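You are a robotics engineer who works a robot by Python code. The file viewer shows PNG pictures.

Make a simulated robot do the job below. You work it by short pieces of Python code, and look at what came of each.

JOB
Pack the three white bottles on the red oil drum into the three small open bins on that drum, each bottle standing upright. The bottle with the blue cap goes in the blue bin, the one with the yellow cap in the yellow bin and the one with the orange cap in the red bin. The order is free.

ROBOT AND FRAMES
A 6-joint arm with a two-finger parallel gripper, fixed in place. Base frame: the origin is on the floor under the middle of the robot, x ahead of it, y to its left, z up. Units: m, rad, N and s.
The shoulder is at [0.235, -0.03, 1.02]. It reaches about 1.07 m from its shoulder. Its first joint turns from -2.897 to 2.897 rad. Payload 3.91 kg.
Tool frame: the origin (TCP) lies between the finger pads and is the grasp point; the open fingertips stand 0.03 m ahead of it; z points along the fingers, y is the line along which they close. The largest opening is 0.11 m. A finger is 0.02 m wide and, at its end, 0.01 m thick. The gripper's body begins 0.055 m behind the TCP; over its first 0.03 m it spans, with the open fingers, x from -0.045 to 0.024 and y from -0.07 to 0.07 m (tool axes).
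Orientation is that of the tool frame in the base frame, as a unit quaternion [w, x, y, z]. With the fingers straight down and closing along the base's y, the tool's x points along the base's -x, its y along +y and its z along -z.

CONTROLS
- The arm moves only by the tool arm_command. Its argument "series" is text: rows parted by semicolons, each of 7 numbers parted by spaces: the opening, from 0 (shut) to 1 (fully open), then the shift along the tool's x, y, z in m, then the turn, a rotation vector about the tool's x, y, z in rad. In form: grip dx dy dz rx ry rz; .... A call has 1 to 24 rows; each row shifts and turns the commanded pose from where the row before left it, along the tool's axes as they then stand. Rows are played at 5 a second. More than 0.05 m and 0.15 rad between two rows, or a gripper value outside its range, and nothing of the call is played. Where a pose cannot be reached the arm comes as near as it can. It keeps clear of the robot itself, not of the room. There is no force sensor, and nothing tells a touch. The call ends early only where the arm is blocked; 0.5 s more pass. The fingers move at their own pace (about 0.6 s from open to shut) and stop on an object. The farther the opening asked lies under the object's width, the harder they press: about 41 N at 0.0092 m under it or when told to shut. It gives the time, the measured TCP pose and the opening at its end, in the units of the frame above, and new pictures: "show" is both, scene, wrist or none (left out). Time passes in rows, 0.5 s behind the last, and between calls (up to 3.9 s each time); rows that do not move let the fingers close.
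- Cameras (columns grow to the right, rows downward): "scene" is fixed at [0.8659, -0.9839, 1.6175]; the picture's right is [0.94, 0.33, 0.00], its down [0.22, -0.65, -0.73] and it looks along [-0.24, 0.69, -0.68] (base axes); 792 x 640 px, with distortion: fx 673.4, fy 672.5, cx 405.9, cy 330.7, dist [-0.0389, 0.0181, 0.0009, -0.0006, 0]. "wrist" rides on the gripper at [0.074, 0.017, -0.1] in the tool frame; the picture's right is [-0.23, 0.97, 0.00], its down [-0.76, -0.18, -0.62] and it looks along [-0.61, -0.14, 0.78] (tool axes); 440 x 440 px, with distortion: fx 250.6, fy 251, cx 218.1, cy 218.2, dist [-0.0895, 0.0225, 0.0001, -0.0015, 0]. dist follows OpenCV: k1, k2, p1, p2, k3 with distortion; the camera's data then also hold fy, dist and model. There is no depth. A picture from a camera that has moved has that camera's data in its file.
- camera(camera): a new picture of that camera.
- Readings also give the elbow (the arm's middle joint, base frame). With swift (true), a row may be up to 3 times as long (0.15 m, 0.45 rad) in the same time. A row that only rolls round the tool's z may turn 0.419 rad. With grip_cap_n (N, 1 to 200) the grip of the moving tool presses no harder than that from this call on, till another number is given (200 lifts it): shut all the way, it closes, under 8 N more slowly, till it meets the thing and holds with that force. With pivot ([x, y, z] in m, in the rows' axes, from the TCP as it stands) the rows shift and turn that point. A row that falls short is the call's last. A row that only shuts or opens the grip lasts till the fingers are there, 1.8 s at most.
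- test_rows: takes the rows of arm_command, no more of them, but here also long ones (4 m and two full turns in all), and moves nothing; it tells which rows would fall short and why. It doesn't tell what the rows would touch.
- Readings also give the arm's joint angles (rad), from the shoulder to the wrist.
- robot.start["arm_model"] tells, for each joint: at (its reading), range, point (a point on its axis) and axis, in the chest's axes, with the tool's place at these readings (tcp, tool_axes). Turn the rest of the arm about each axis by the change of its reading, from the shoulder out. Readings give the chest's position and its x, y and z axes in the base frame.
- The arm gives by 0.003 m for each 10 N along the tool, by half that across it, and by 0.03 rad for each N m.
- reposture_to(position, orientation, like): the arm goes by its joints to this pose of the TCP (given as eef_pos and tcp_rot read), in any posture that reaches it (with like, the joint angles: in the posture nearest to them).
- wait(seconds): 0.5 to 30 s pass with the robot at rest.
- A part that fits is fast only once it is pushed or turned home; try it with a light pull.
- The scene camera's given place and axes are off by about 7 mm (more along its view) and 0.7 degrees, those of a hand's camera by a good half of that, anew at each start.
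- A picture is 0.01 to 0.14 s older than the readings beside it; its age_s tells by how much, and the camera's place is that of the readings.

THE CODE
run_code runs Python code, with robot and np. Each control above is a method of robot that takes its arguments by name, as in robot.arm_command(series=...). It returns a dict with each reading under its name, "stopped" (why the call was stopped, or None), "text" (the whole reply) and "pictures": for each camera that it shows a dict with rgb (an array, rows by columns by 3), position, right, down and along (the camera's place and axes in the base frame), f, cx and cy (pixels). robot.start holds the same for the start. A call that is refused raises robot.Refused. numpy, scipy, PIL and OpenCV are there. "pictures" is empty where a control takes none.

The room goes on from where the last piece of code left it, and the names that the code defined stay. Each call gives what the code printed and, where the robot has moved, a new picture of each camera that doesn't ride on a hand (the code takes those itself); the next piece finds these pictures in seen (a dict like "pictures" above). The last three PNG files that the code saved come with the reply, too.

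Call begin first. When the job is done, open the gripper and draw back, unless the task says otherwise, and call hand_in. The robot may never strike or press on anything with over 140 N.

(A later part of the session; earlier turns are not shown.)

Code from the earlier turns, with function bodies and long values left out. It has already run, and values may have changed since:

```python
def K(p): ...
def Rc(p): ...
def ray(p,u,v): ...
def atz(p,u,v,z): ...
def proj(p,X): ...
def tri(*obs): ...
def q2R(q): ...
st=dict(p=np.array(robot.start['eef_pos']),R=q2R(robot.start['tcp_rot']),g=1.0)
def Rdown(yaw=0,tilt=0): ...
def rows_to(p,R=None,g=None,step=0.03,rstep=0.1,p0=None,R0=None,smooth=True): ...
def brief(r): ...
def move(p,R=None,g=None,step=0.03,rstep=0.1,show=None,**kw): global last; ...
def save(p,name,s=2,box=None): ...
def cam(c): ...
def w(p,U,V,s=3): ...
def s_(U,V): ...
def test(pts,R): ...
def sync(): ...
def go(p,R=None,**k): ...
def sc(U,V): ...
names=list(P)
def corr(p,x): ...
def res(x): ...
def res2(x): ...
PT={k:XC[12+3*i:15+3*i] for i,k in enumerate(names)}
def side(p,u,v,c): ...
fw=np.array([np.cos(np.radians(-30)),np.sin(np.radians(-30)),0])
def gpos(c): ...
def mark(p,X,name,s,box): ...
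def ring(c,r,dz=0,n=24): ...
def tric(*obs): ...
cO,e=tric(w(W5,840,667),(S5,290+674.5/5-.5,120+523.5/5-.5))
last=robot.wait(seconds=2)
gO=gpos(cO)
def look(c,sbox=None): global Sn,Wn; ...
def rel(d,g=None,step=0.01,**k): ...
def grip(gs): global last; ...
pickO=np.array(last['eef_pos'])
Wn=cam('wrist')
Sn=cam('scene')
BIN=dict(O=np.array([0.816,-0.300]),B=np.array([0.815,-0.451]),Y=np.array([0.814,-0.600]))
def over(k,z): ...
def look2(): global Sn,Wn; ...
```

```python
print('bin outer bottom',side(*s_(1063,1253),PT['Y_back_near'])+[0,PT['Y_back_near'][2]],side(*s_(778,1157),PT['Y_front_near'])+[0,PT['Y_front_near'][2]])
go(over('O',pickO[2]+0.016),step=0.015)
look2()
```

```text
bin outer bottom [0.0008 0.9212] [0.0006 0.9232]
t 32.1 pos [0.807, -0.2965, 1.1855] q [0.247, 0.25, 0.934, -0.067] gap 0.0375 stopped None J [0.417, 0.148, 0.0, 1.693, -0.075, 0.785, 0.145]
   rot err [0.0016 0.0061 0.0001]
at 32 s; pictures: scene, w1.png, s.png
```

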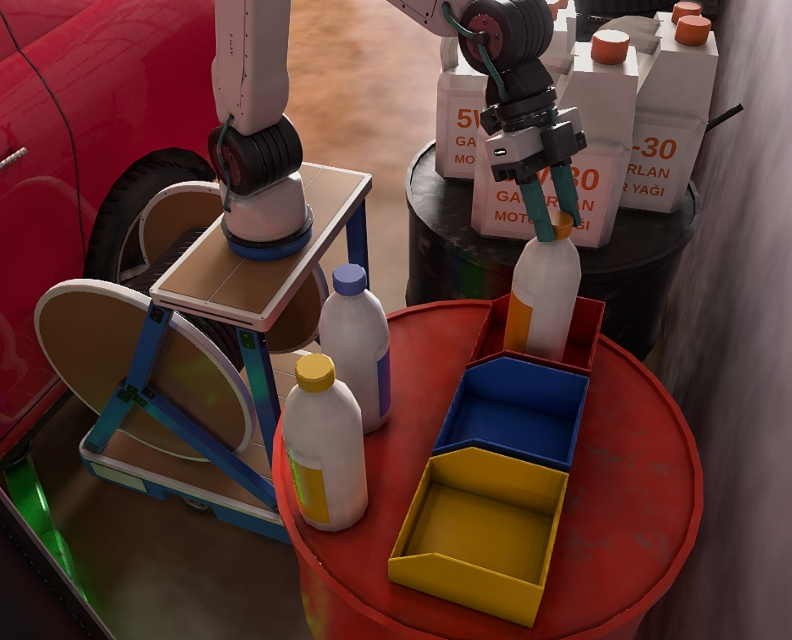

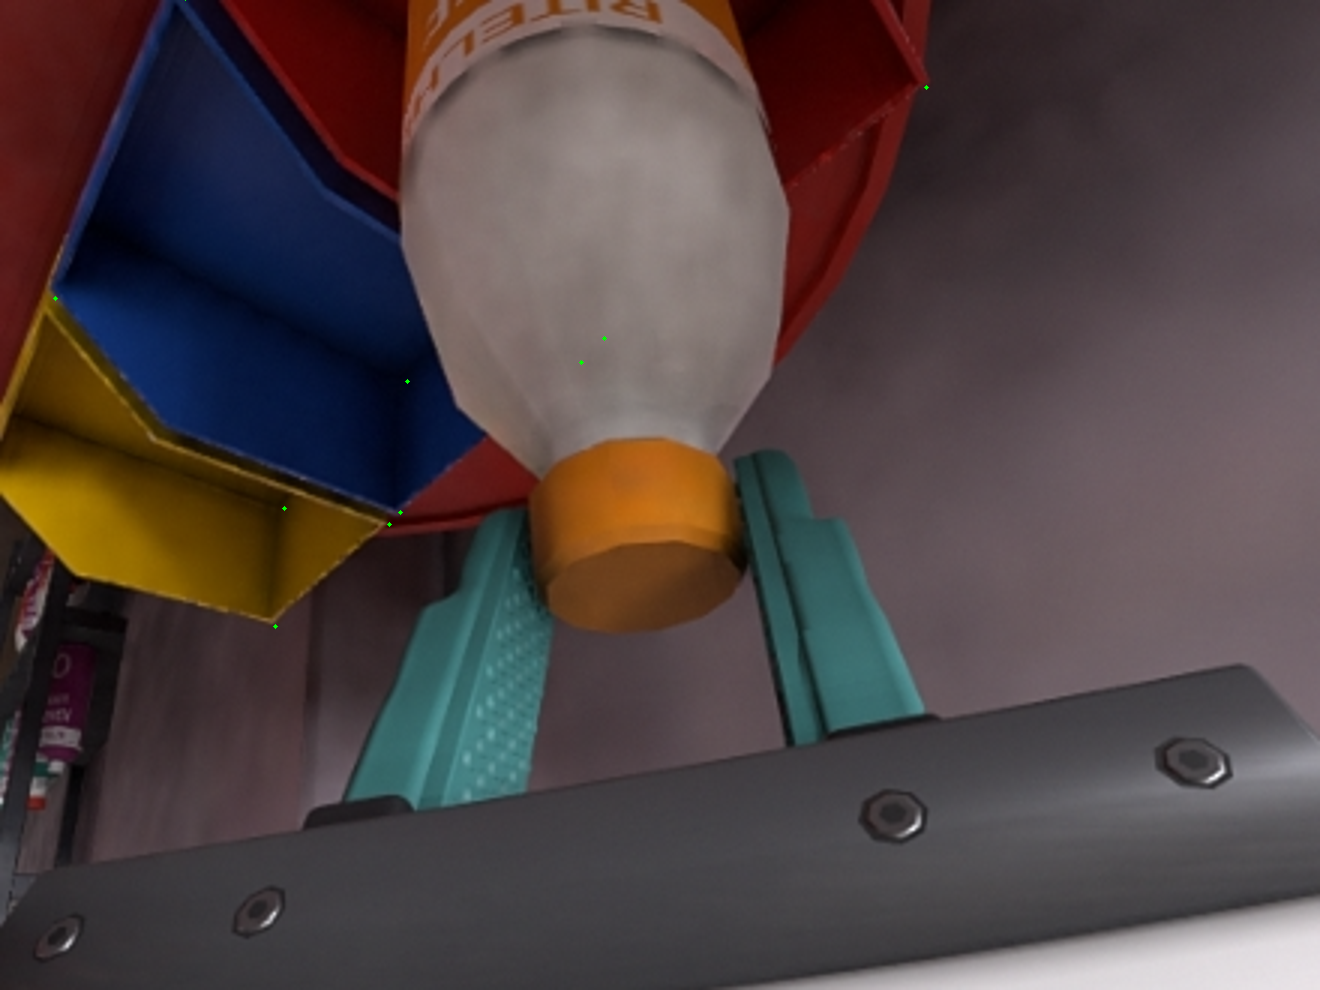

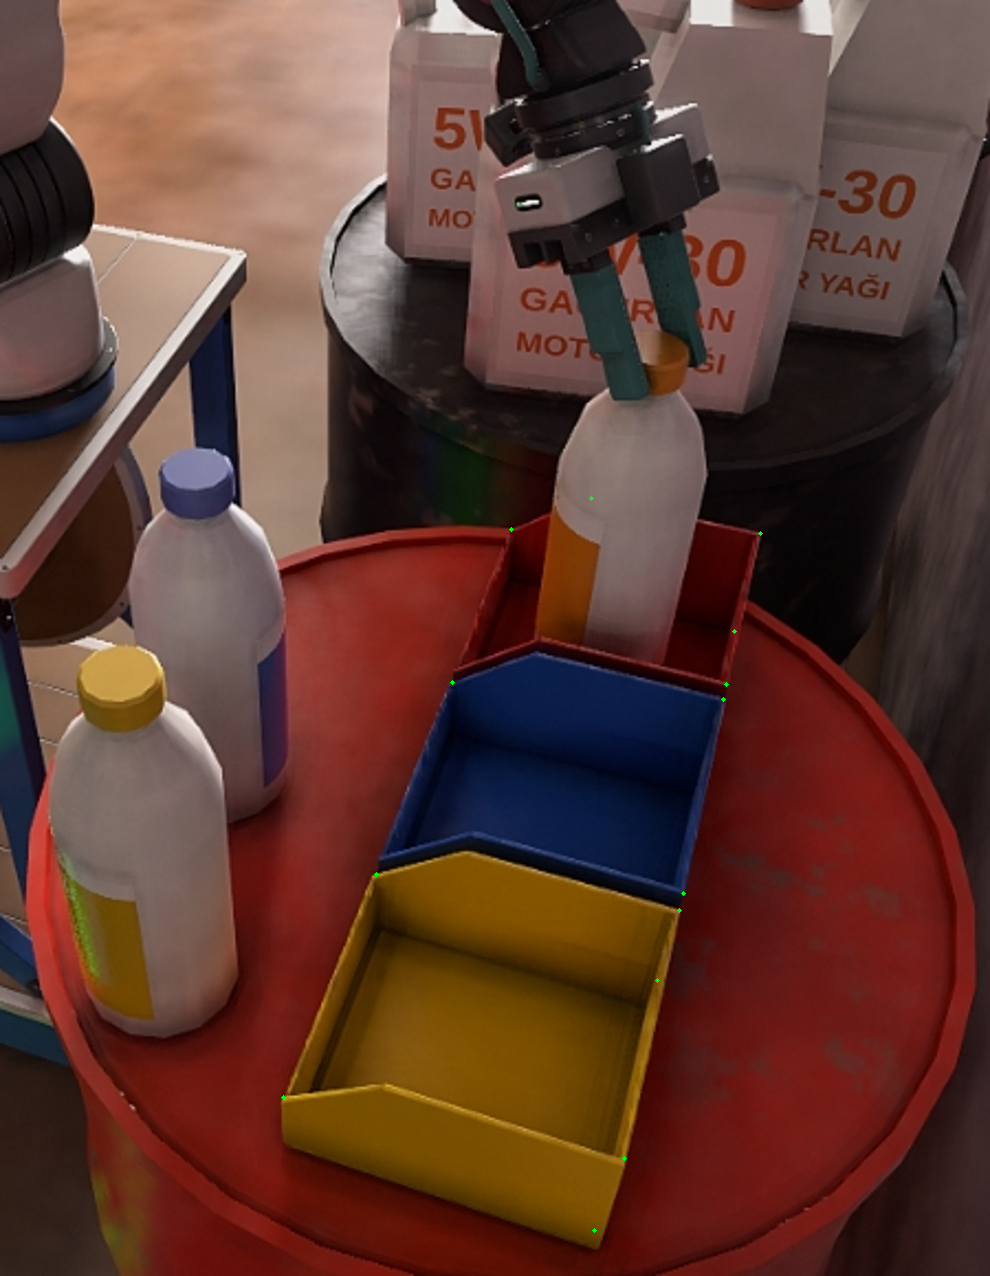

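```python
go(over('O',pickO[2]+0.008),step=0.005)
for i in range(3):
    z0=last['eef_pos'][2];rel([0,0,-0.003]);print('dz',last['eef_pos'][2]-z0,'above pick',last['eef_pos'][2]-pickO[2])
    if last['eef_pos'][2]-pickO[2]<0.0025: break
look2()
```

```text
t 33.3 pos [0.8087, -0.2954, 1.1772] q [0.253, 0.251, 0.932, -0.068] gap 0.0375 stopped None J [0.414, 0.148, 0.0, 1.714, -0.082, 0.754, 0.155]
   rot err [-0.003  -0.0057 -0.0025]
t 33.9 pos [0.8078, -0.2947, 1.1756] q [0.253, 0.251, 0.932, -0.068] gap 0.0375 stopped None J [0.414, 0.148, 0.0, 1.721, -0.082, 0.747, 0.155]
dz -0.0016000000000000458 above pick 0.006099999999999994
t 34.3 pos [0.8074, -0.2938, 1.1732] q [0.254, 0.25, 0.932, -0.068] gap 0.0375 stopped None J [0.414, 0.15, 0.0, 1.723, -0.082, 0.744, 0.155]
dz -0.0023999999999999577 above pick 0.0037000000000000366
t 35.0 pos [0.8072, -0.2936, 1.1732] q [0.255, 0.25, 0.932, -0.068] gap 0.0375 stopped None J [0.414, 0.148, 0.0, 1.724, -0.084, 0.742, 0.157]
dz 0.0 above pick 0.0037000000000000366
at 35 s; pictures: scene, w1.png, s.png
```

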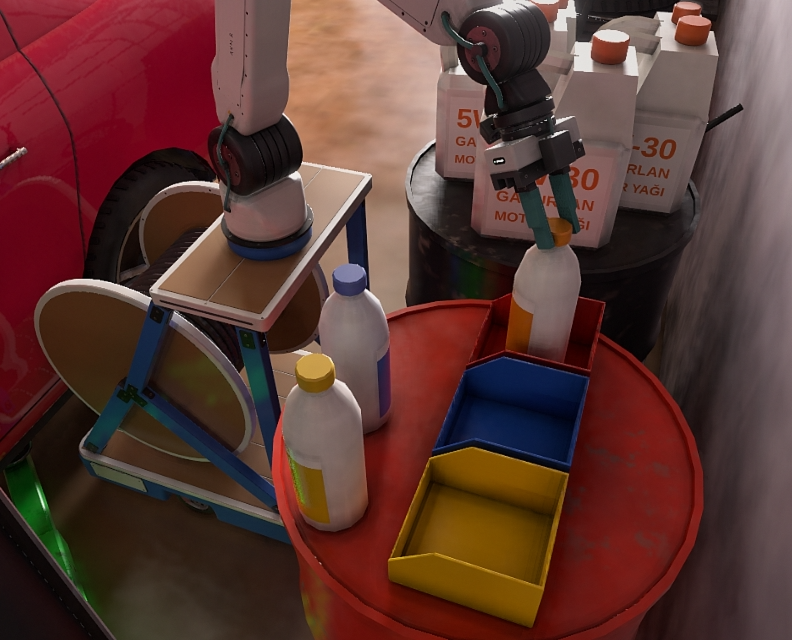

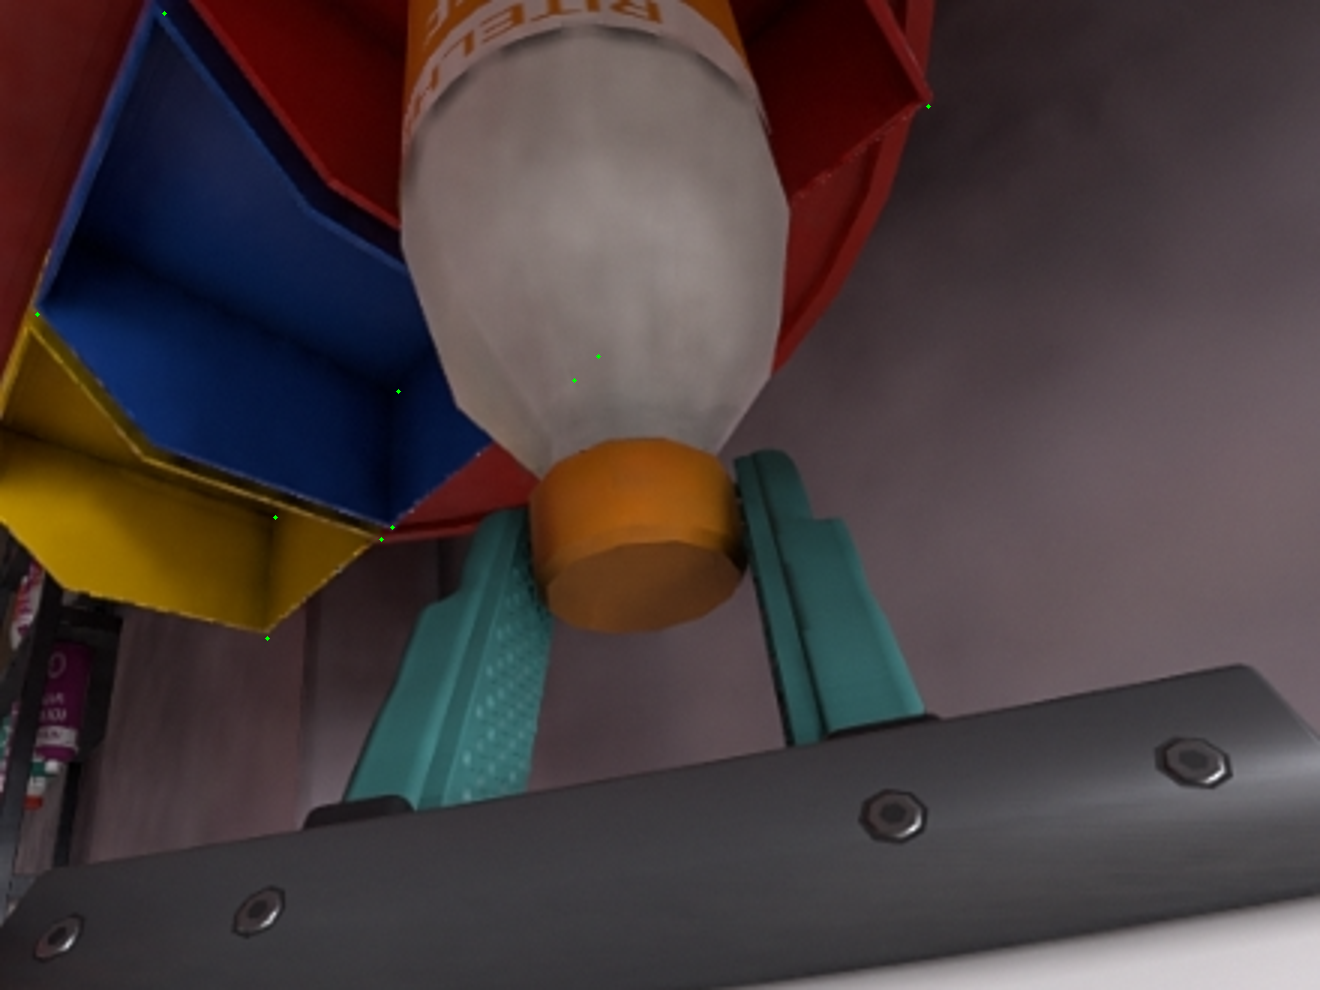

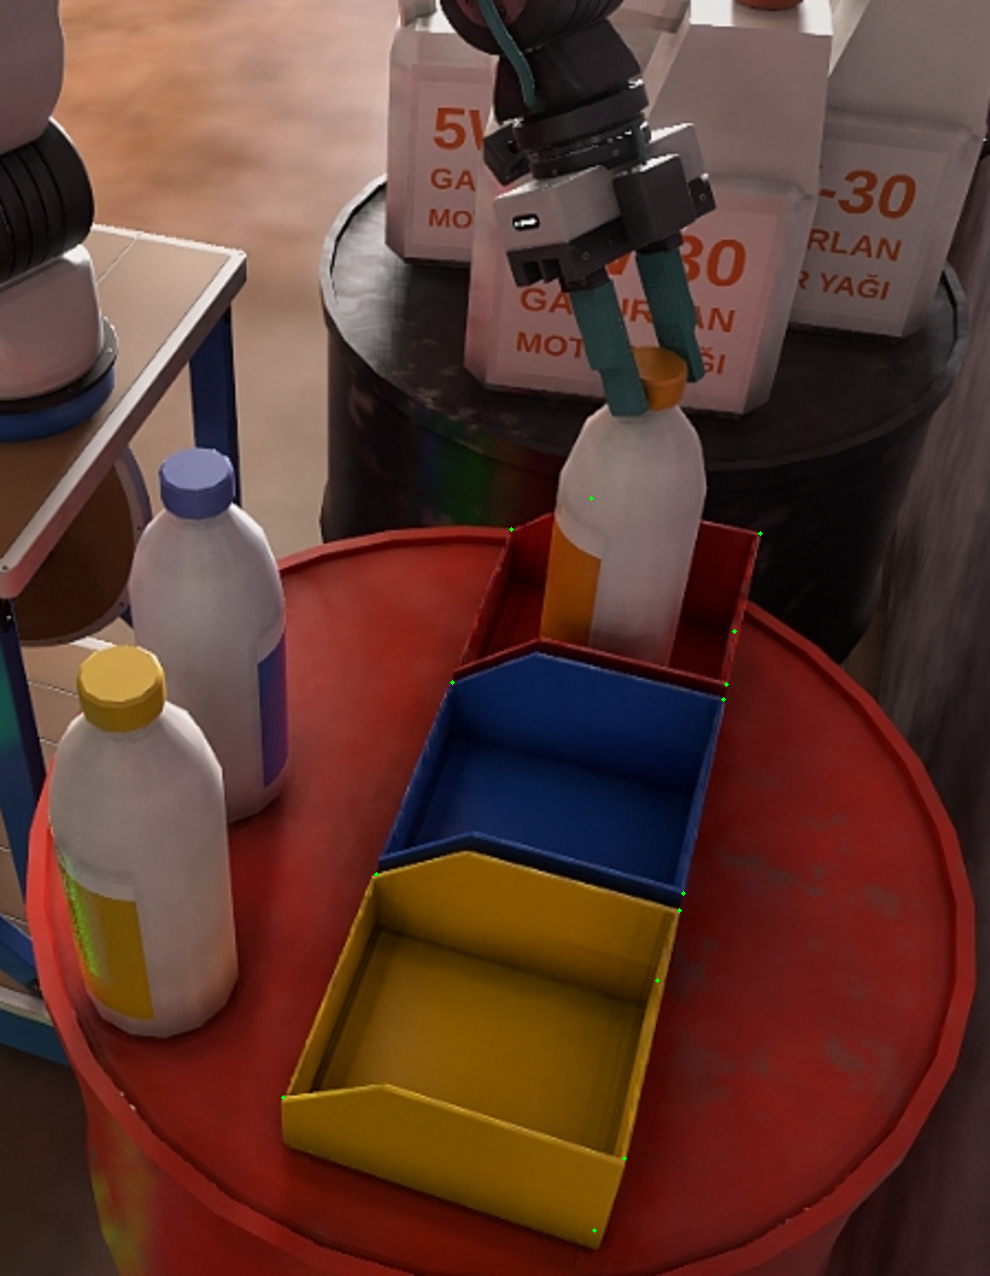

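```python
grip([0.28,0.33,0.37,0.45,0.6,0.7])
rel([0,0,0.07],step=0.015)
Wn=cam('wrist');save(Wn,'w0.png',2,(0,0,440,330))
gB=gpos(PT['capB'])
go(gB+[0,0,0.075],step=0.03)
go(gB+[0,0,0.045],step=0.015)
look(PT['capB'])
```

```text
t 37.1 pos [0.8087, -0.295, 1.1696] q [0.254, 0.25, 0.932, -0.067] gap 0.0773 stopped None J [0.415, 0.152, 0.0, 1.73, -0.08, 0.733, 0.155]
t 38.8 pos [0.8092, -0.296, 1.2401] q [0.254, 0.25, 0.932, -0.067] gap 0.0773 stopped None J [0.417, 0.133, 0.0, 1.59, -0.068, 0.892, 0.136]
t 41.6 pos [0.6058, -0.454, 1.2435] q [0.252, 0.249, 0.933, -0.068] gap 0.0773 stopped None J [0.925, -0.012, 0.0, 1.749, 0.248, 0.927, -0.504]
   rot err [-0.0034 -0.0031  0.0016]
t 42.6 pos [0.6047, -0.4555, 1.213] q [0.249, 0.25, 0.933, -0.064] gap 0.0773 stopped None J [0.929, -0.005, 0.0, 1.81, 0.264, 0.871, -0.527]
   rot err [0.0061 0.0004 0.0014]
at 43 s; pictures: scene, w0.png, w1.png, s.png
```

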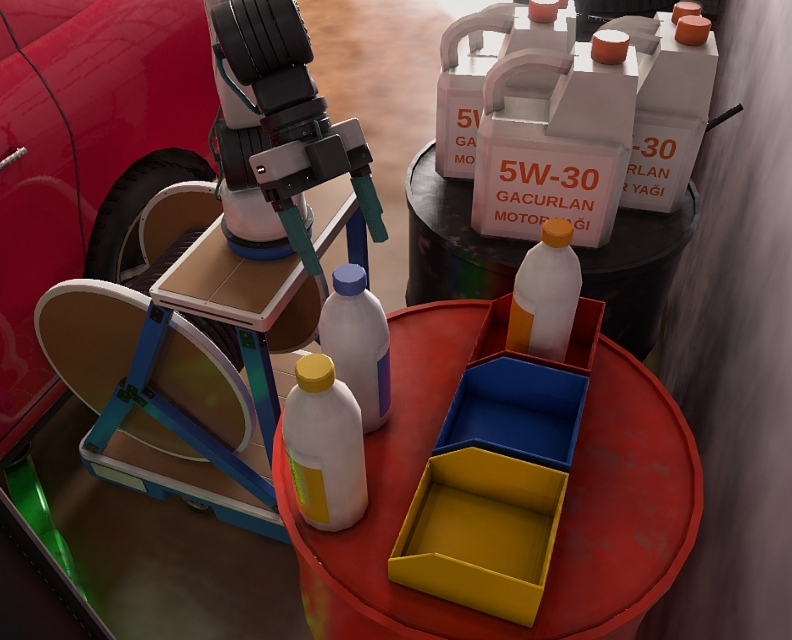

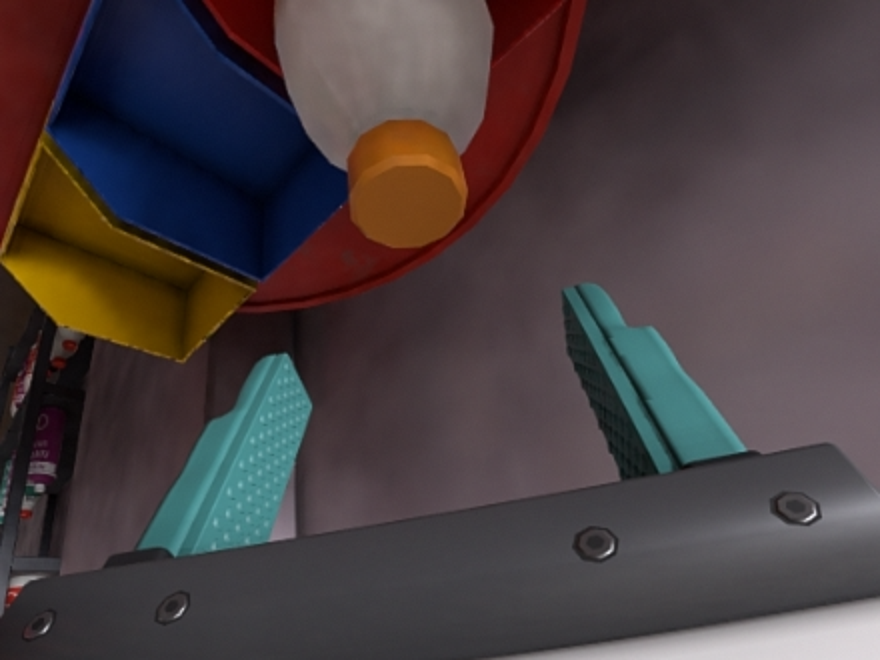

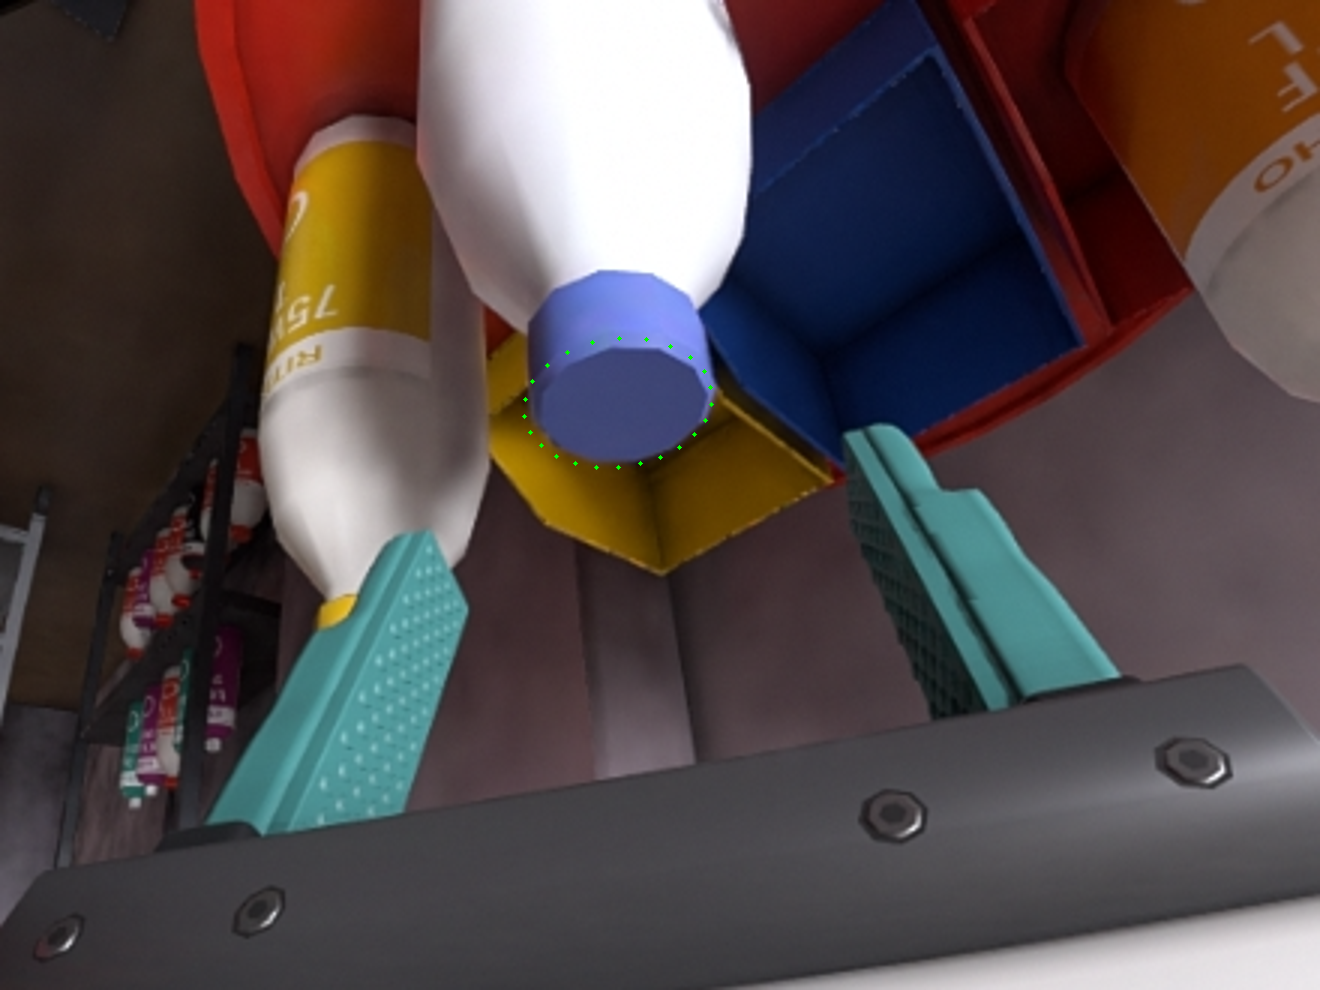

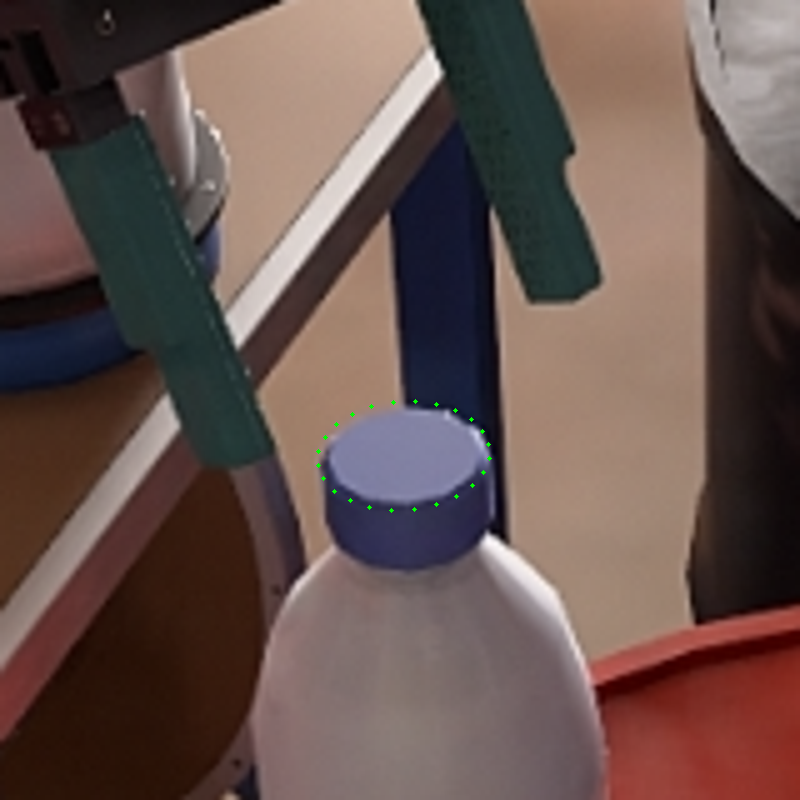

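```python
go(gB+[0,0,0.001],step=0.012)
look(PT['capB']);print(gB)
```

```text
t 43.9 pos [0.6036, -0.4547, 1.1718] q [0.246, 0.249, 0.934, -0.067] gap 0.0773 stopped None J [0.925, 0.014, 0.0, 1.887, 0.274, 0.778, -0.553]
   rot err [0.0016 0.0081 0.0018]
[ 0.6046 -0.4544  1.169 ]
at 44 s; pictures: scene, w1.png, s.png
```

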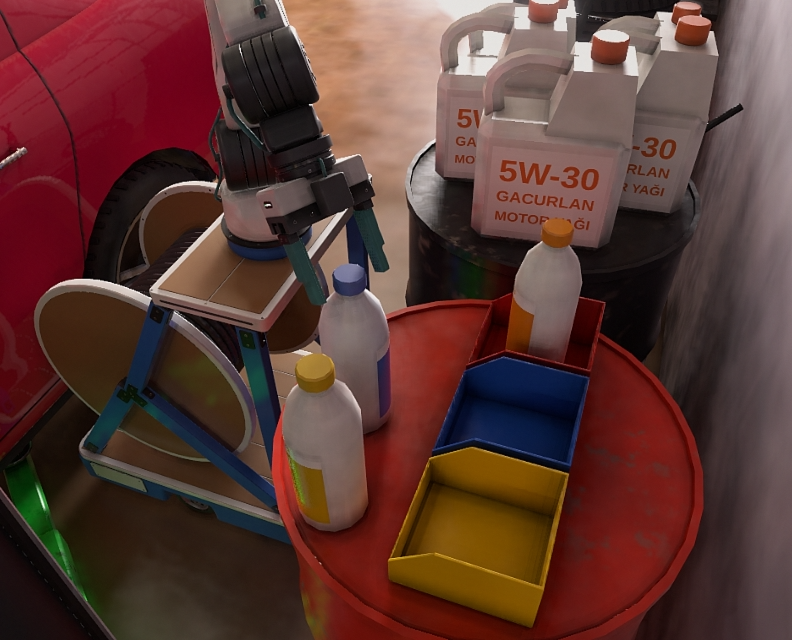

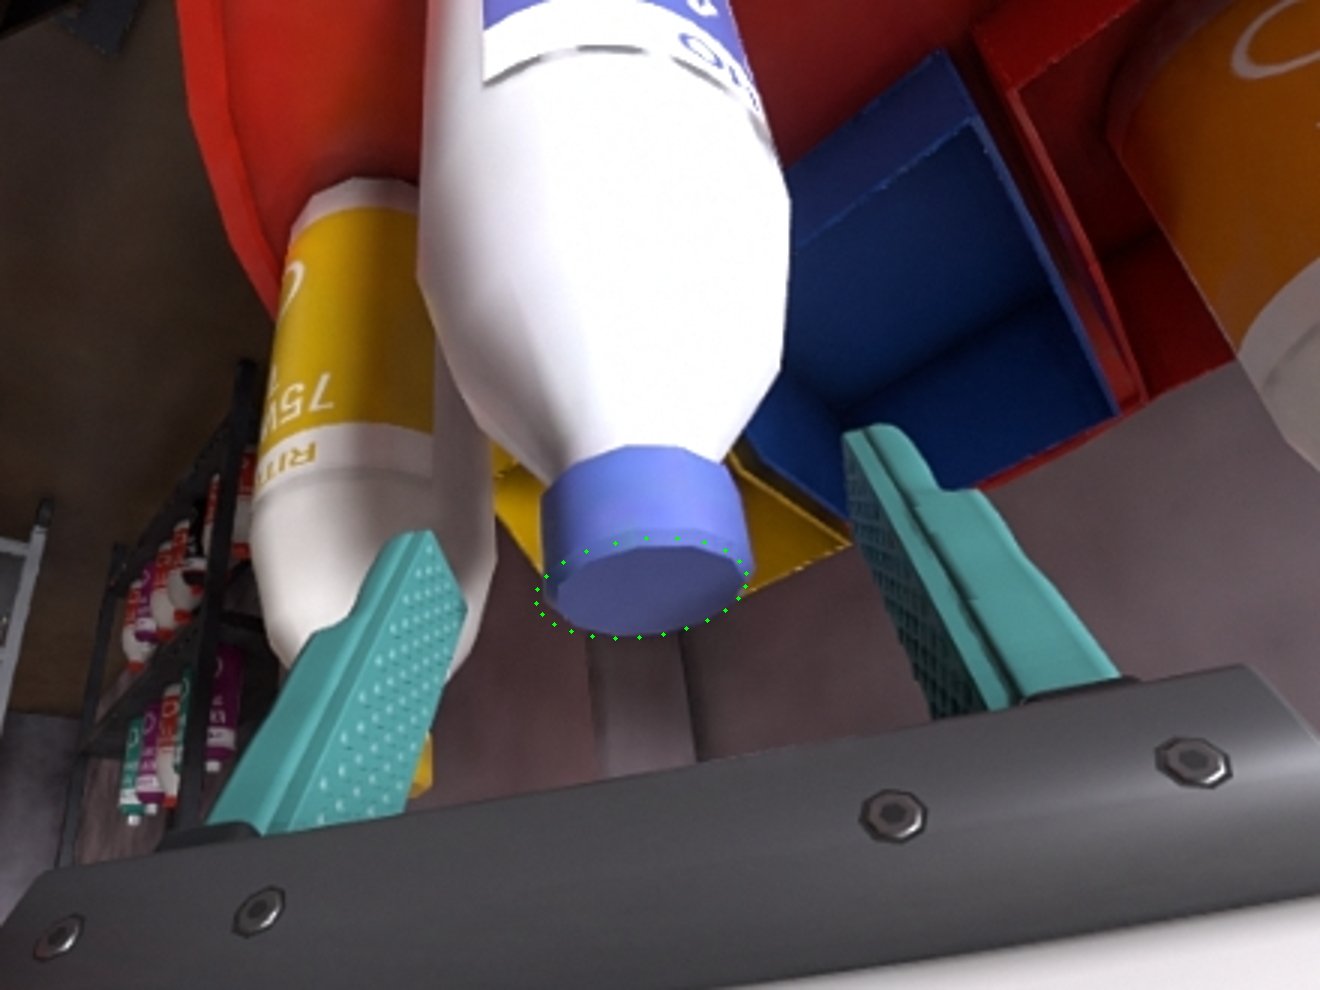

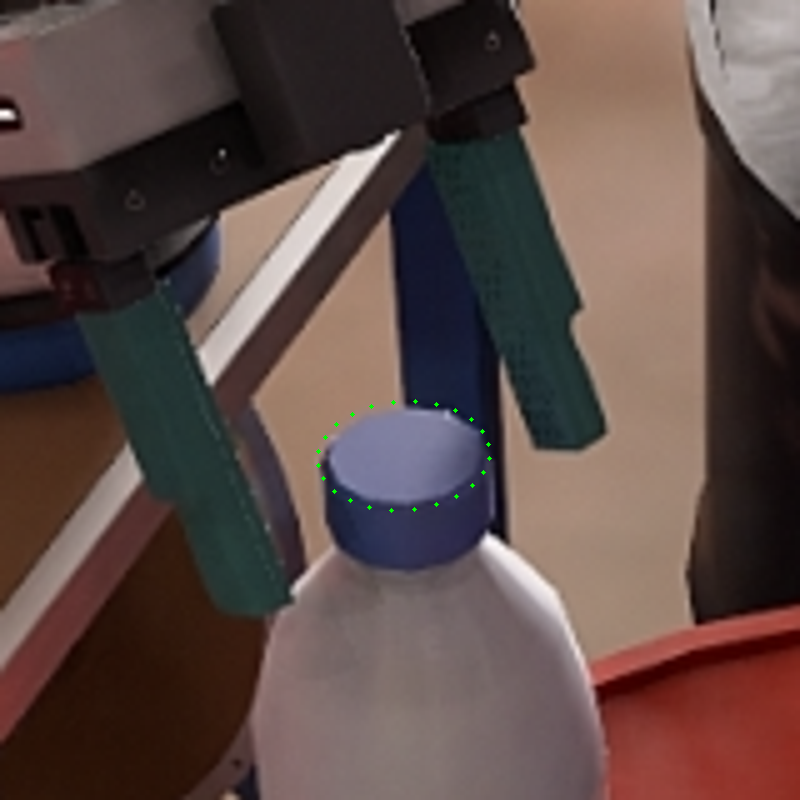

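```python
rel([0.002,0,-0.002],g=0.55)
grip([0.45,0.38,0.32,0.25,0.0,0.0])
pickB=np.array(last['eef_pos']);RB=q2R(last['tcp_rot'])
assert 0.034<last['finger_gap']<0.042
rel([0,0,0.02],step=0.006)
look2()
```

```text
t 44.7 pos [0.6061, -0.4552, 1.1688] q [0.246, 0.249, 0.934, -0.067] gap 0.0603 stopped None J [0.922, 0.017, 0.0, 1.887, 0.274, 0.775, -0.552]
t 46.9 pos [0.6061, -0.455, 1.1686] q [0.247, 0.249, 0.934, -0.071] gap 0.0377 stopped None J [0.92, 0.014, 0.0, 1.892, 0.267, 0.764, -0.548]
t 48.2 pos [0.6049, -0.4549, 1.1885] q [0.246, 0.251, 0.934, -0.068] gap 0.0377 stopped None J [0.922, 0.007, 0.0, 1.852, 0.262, 0.817, -0.532]
at 48 s; pictures: scene, w1.png, s.png
```

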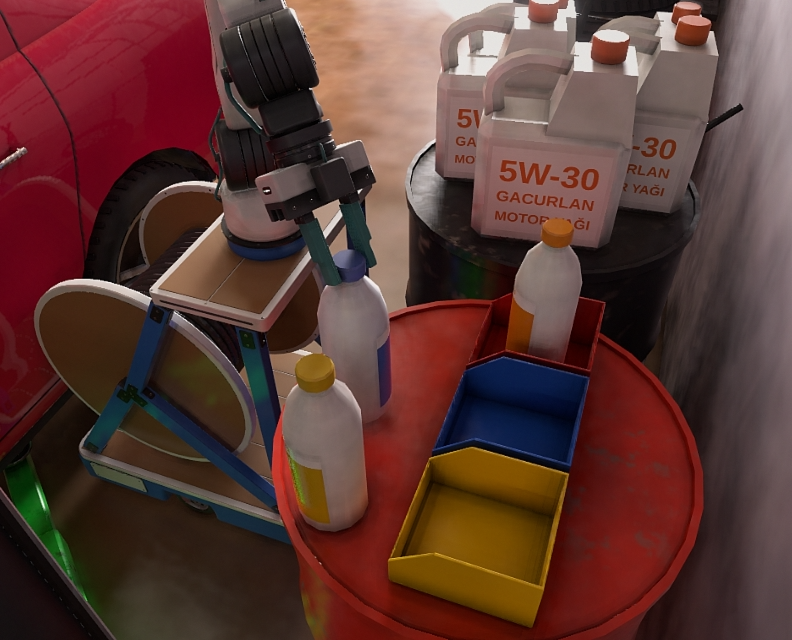

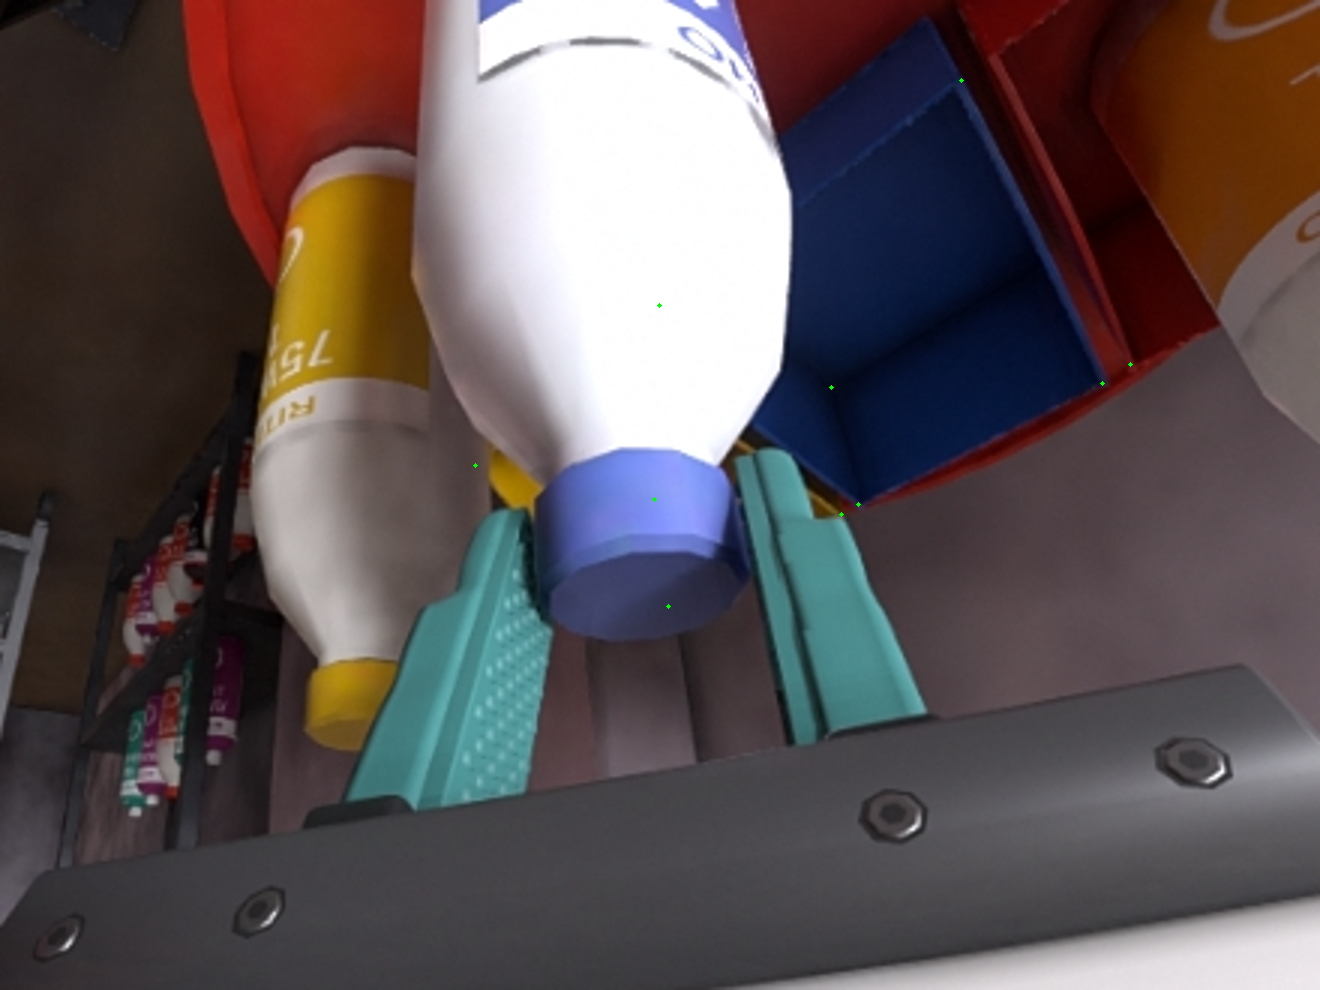

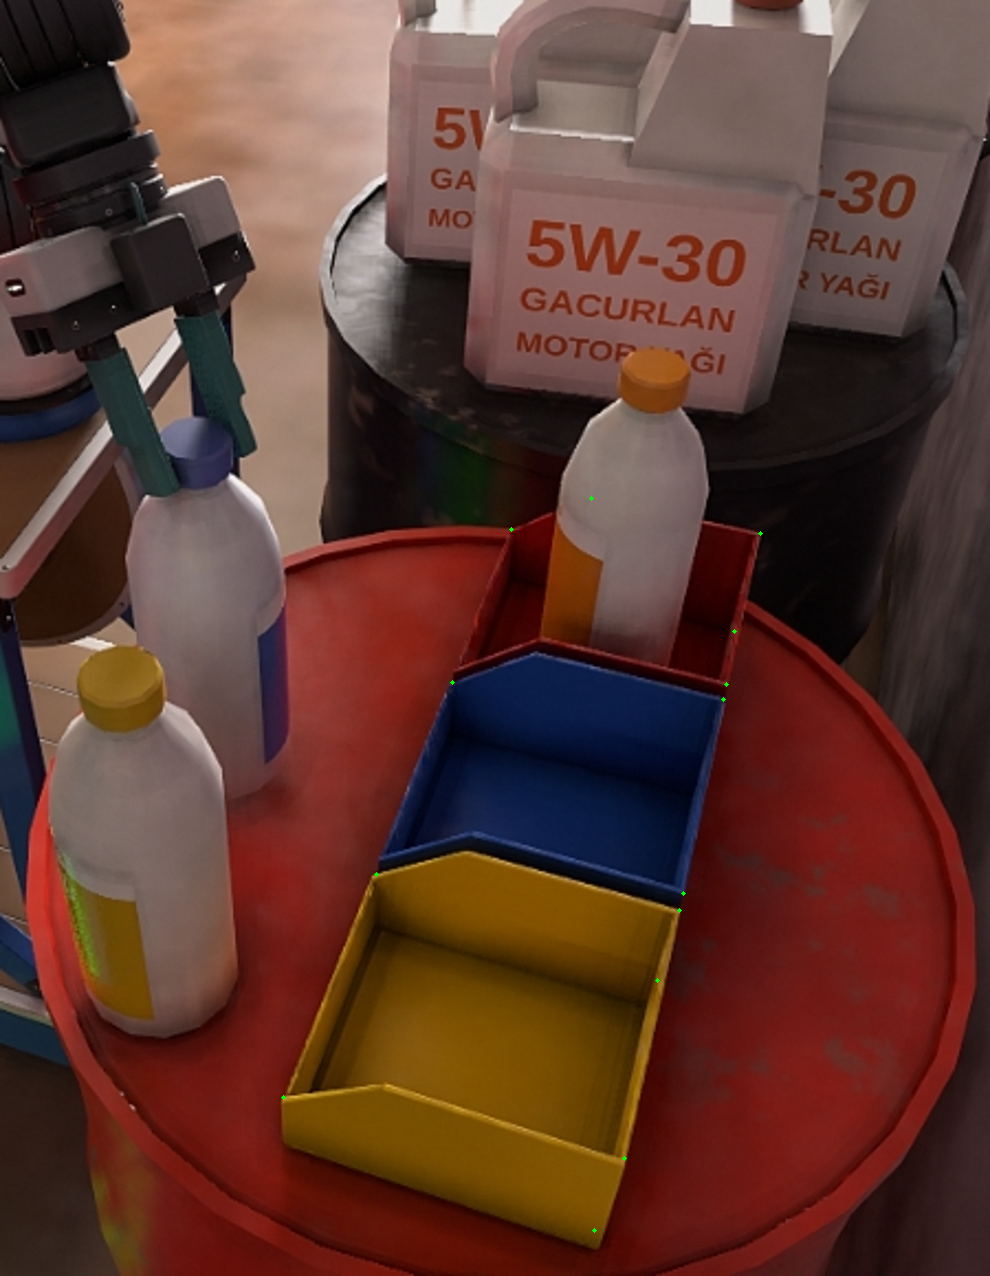

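```python
go(np.r_[pickB[:2],1.28],RB,step=0.02)
go(over('B',1.28),RB,step=0.02)
look2()
```

```text
t 49.9 pos [0.6075, -0.4522, 1.2822] q [0.249, 0.249, 0.933, -0.071] gap 0.0376 stopped None J [0.916, -0.017, 0.0, 1.663, 0.218, 1.014, -0.464]
   rot err [-0.0011 -0.0042 -0.0002]
t 53.4 pos [0.8051, -0.4492, 1.2779] q [0.248, 0.25, 0.933, -0.071] gap 0.0376 stopped None J [0.649, 0.321, 0.0, 1.25, 0.063, 1.052, -0.143]
POS ERR [-0.0021 -0.0027 -0.0021] time: 53.4
eef_pos: [0.8051, -0.4492, 1.2779]
tcp_rot: [0.248, 0.25, 0.933, -0.071]
finger_gap: 0.0376
joint angles: [0.649, 0.321, 0.0, 1.25, 0.063, 1.052, -0.143]
elbow: [0.3739, -0.1331, 1.4149]
joints allow a turn about the tool's z of: [3.142, -2.793]
chest position: [0.2349, 0.0002, 1.0206]
chest axes: [[1.0, 0.0, -0.0004], [0.0, 1.0, 0.0003], [0.0004, -0.0003, 1.0]]
   rot err [-0.0001 -0.0025 -0.0022]
at 53 s; pictures: scene, w1.png, s.png
```

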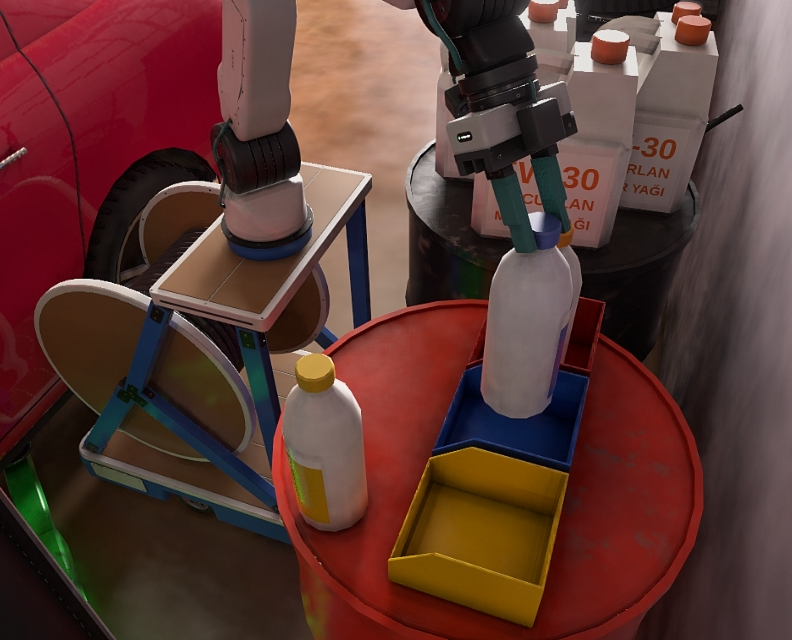

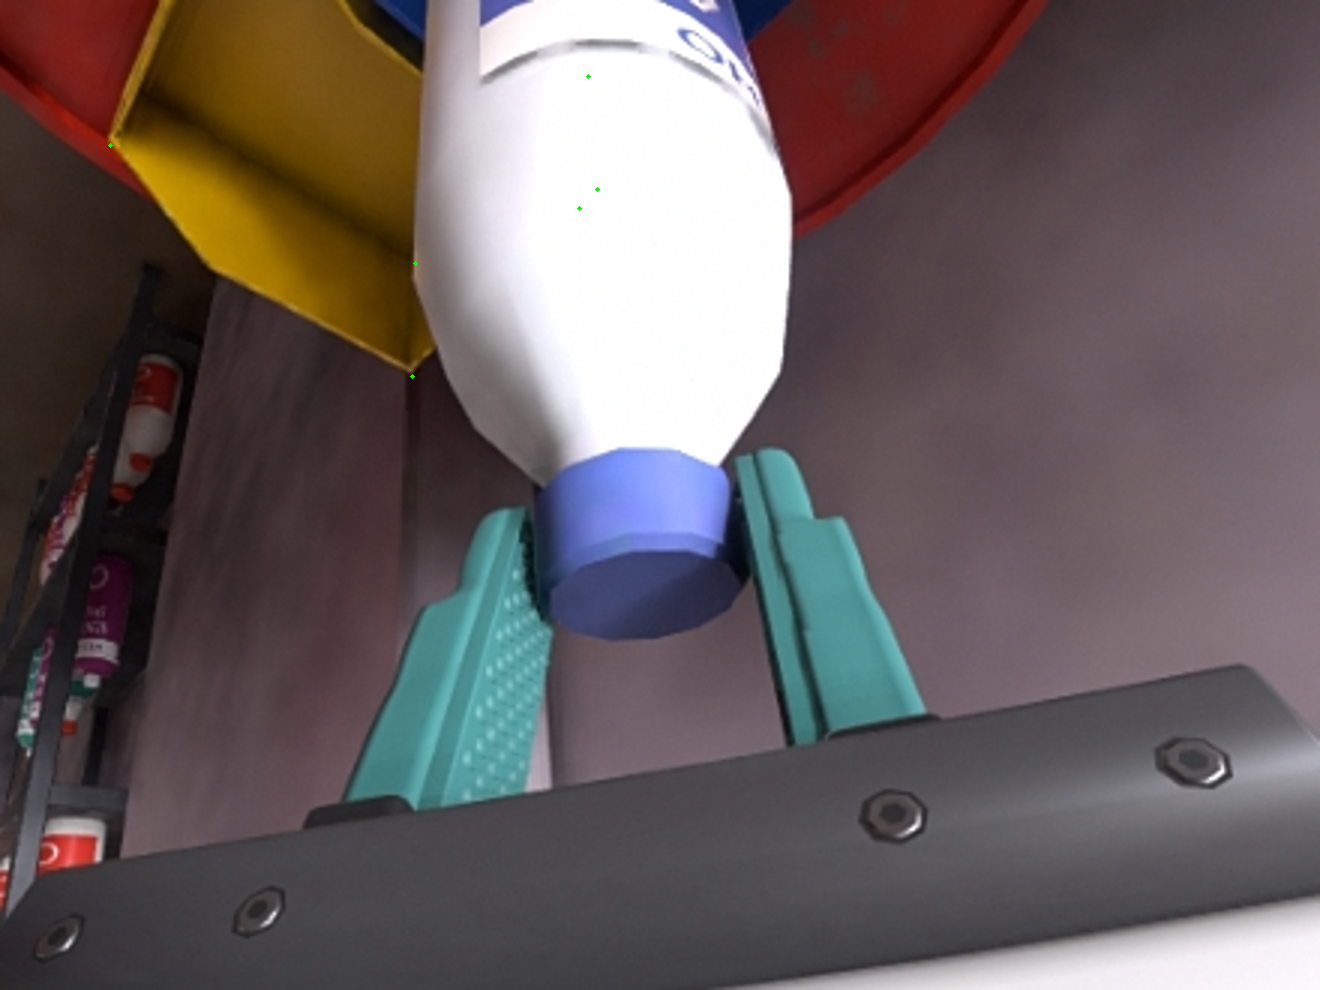

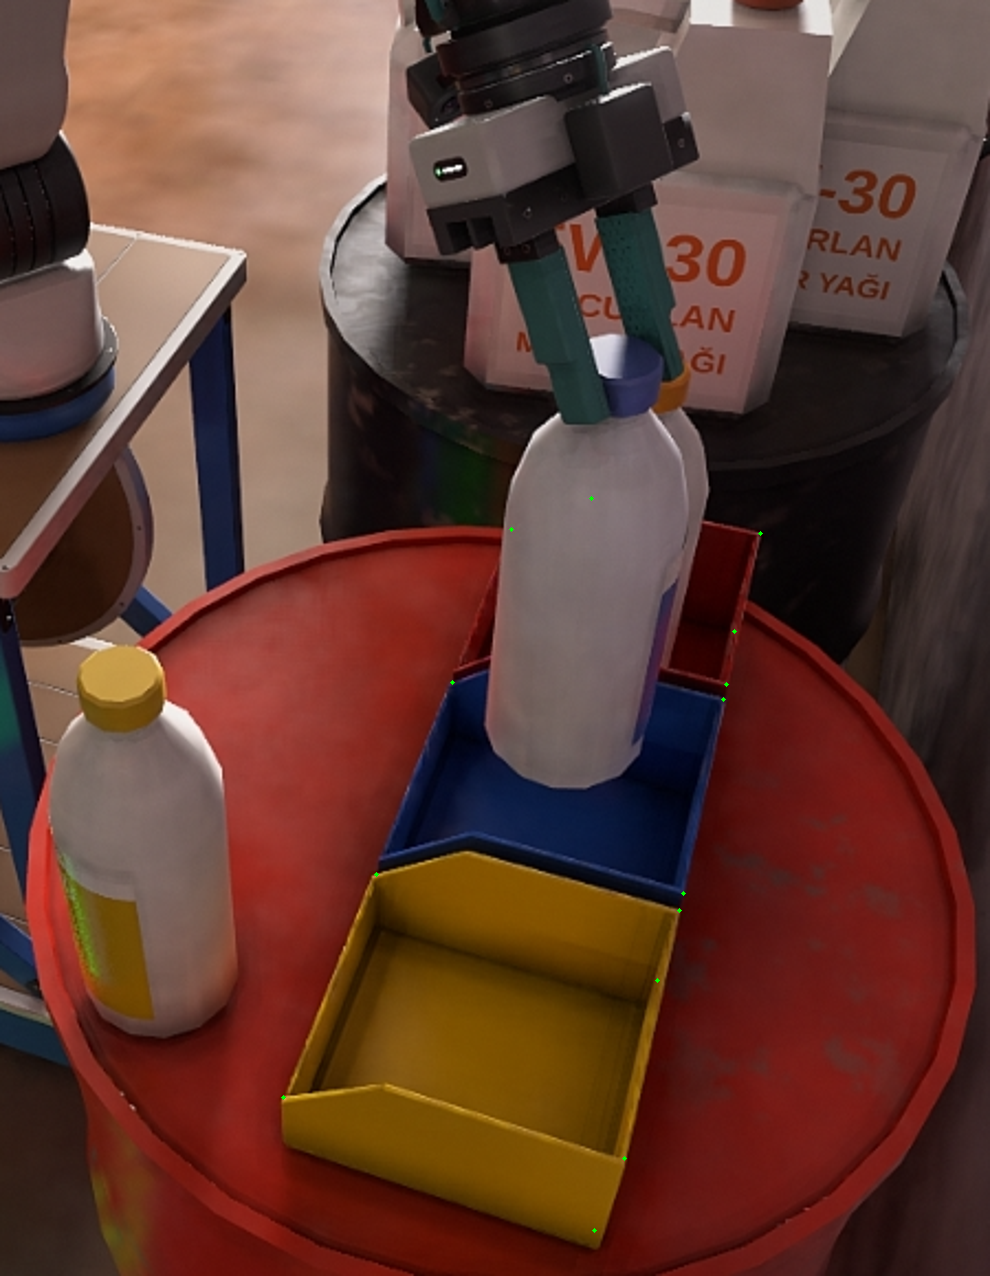

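```python
def setdown(k,pick,R):
    go(over(k,pick[2]+0.02),R,step=0.015)
    go(over(k,pick[2]+0.008),R,step=0.005)
    for i in range(4):
        z0=last['eef_pos'][2];rel([0,0,-0.003]);dz=last['eef_pos'][2]-z0;h=last['eef_pos'][2]-pick[2];print('dz',round(dz,4),'above pick',round(h,4))
        if h<0.002 or (h<0.0055 and dz>-0.001): break
setdown('B',pickB,RB)
look2()
```

```text
t 55.4 pos [0.807, -0.4439, 1.1897] q [0.243, 0.249, 0.935, -0.071] gap 0.0376 stopped None J [0.641, 0.325, 0.0, 1.447, 0.063, 0.86, -0.147]
   rot err [ 0.0021  0.008  -0.0001]
t 56.5 pos [0.8066, -0.4477, 1.1759] q [0.248, 0.246, 0.935, -0.069] gap 0.0376 stopped None J [0.646, 0.332, 0.0, 1.471, 0.075, 0.824, -0.166]
   rot err [ 0.0019 -0.0019  0.0072]
t 57.0 pos [0.8071, -0.4482, 1.1743] q [0.248, 0.246, 0.935, -0.069] gap 0.0376 stopped None J [0.646, 0.332, 0.0, 1.477, 0.075, 0.819, -0.168]
dz -0.0016 above pick 0.0057
t 57.5 pos [0.8078, -0.4476, 1.1731] q [0.25, 0.247, 0.934, -0.072] gap 0.0376 stopped None J [0.648, 0.33, 0.0, 1.482, 0.079, 0.81, -0.171]
dz -0.0012 above pick 0.0045
t 58.2 pos [0.8075, -0.4473, 1.173] q [0.25, 0.247, 0.934, -0.072] gap 0.0376 stopped None J [0.648, 0.33, 0.0, 1.484, 0.079, 0.806, -0.169]
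dz -0.0001 above pick 0.0044
at 58 s; pictures: scene, w1.png, s.png
```

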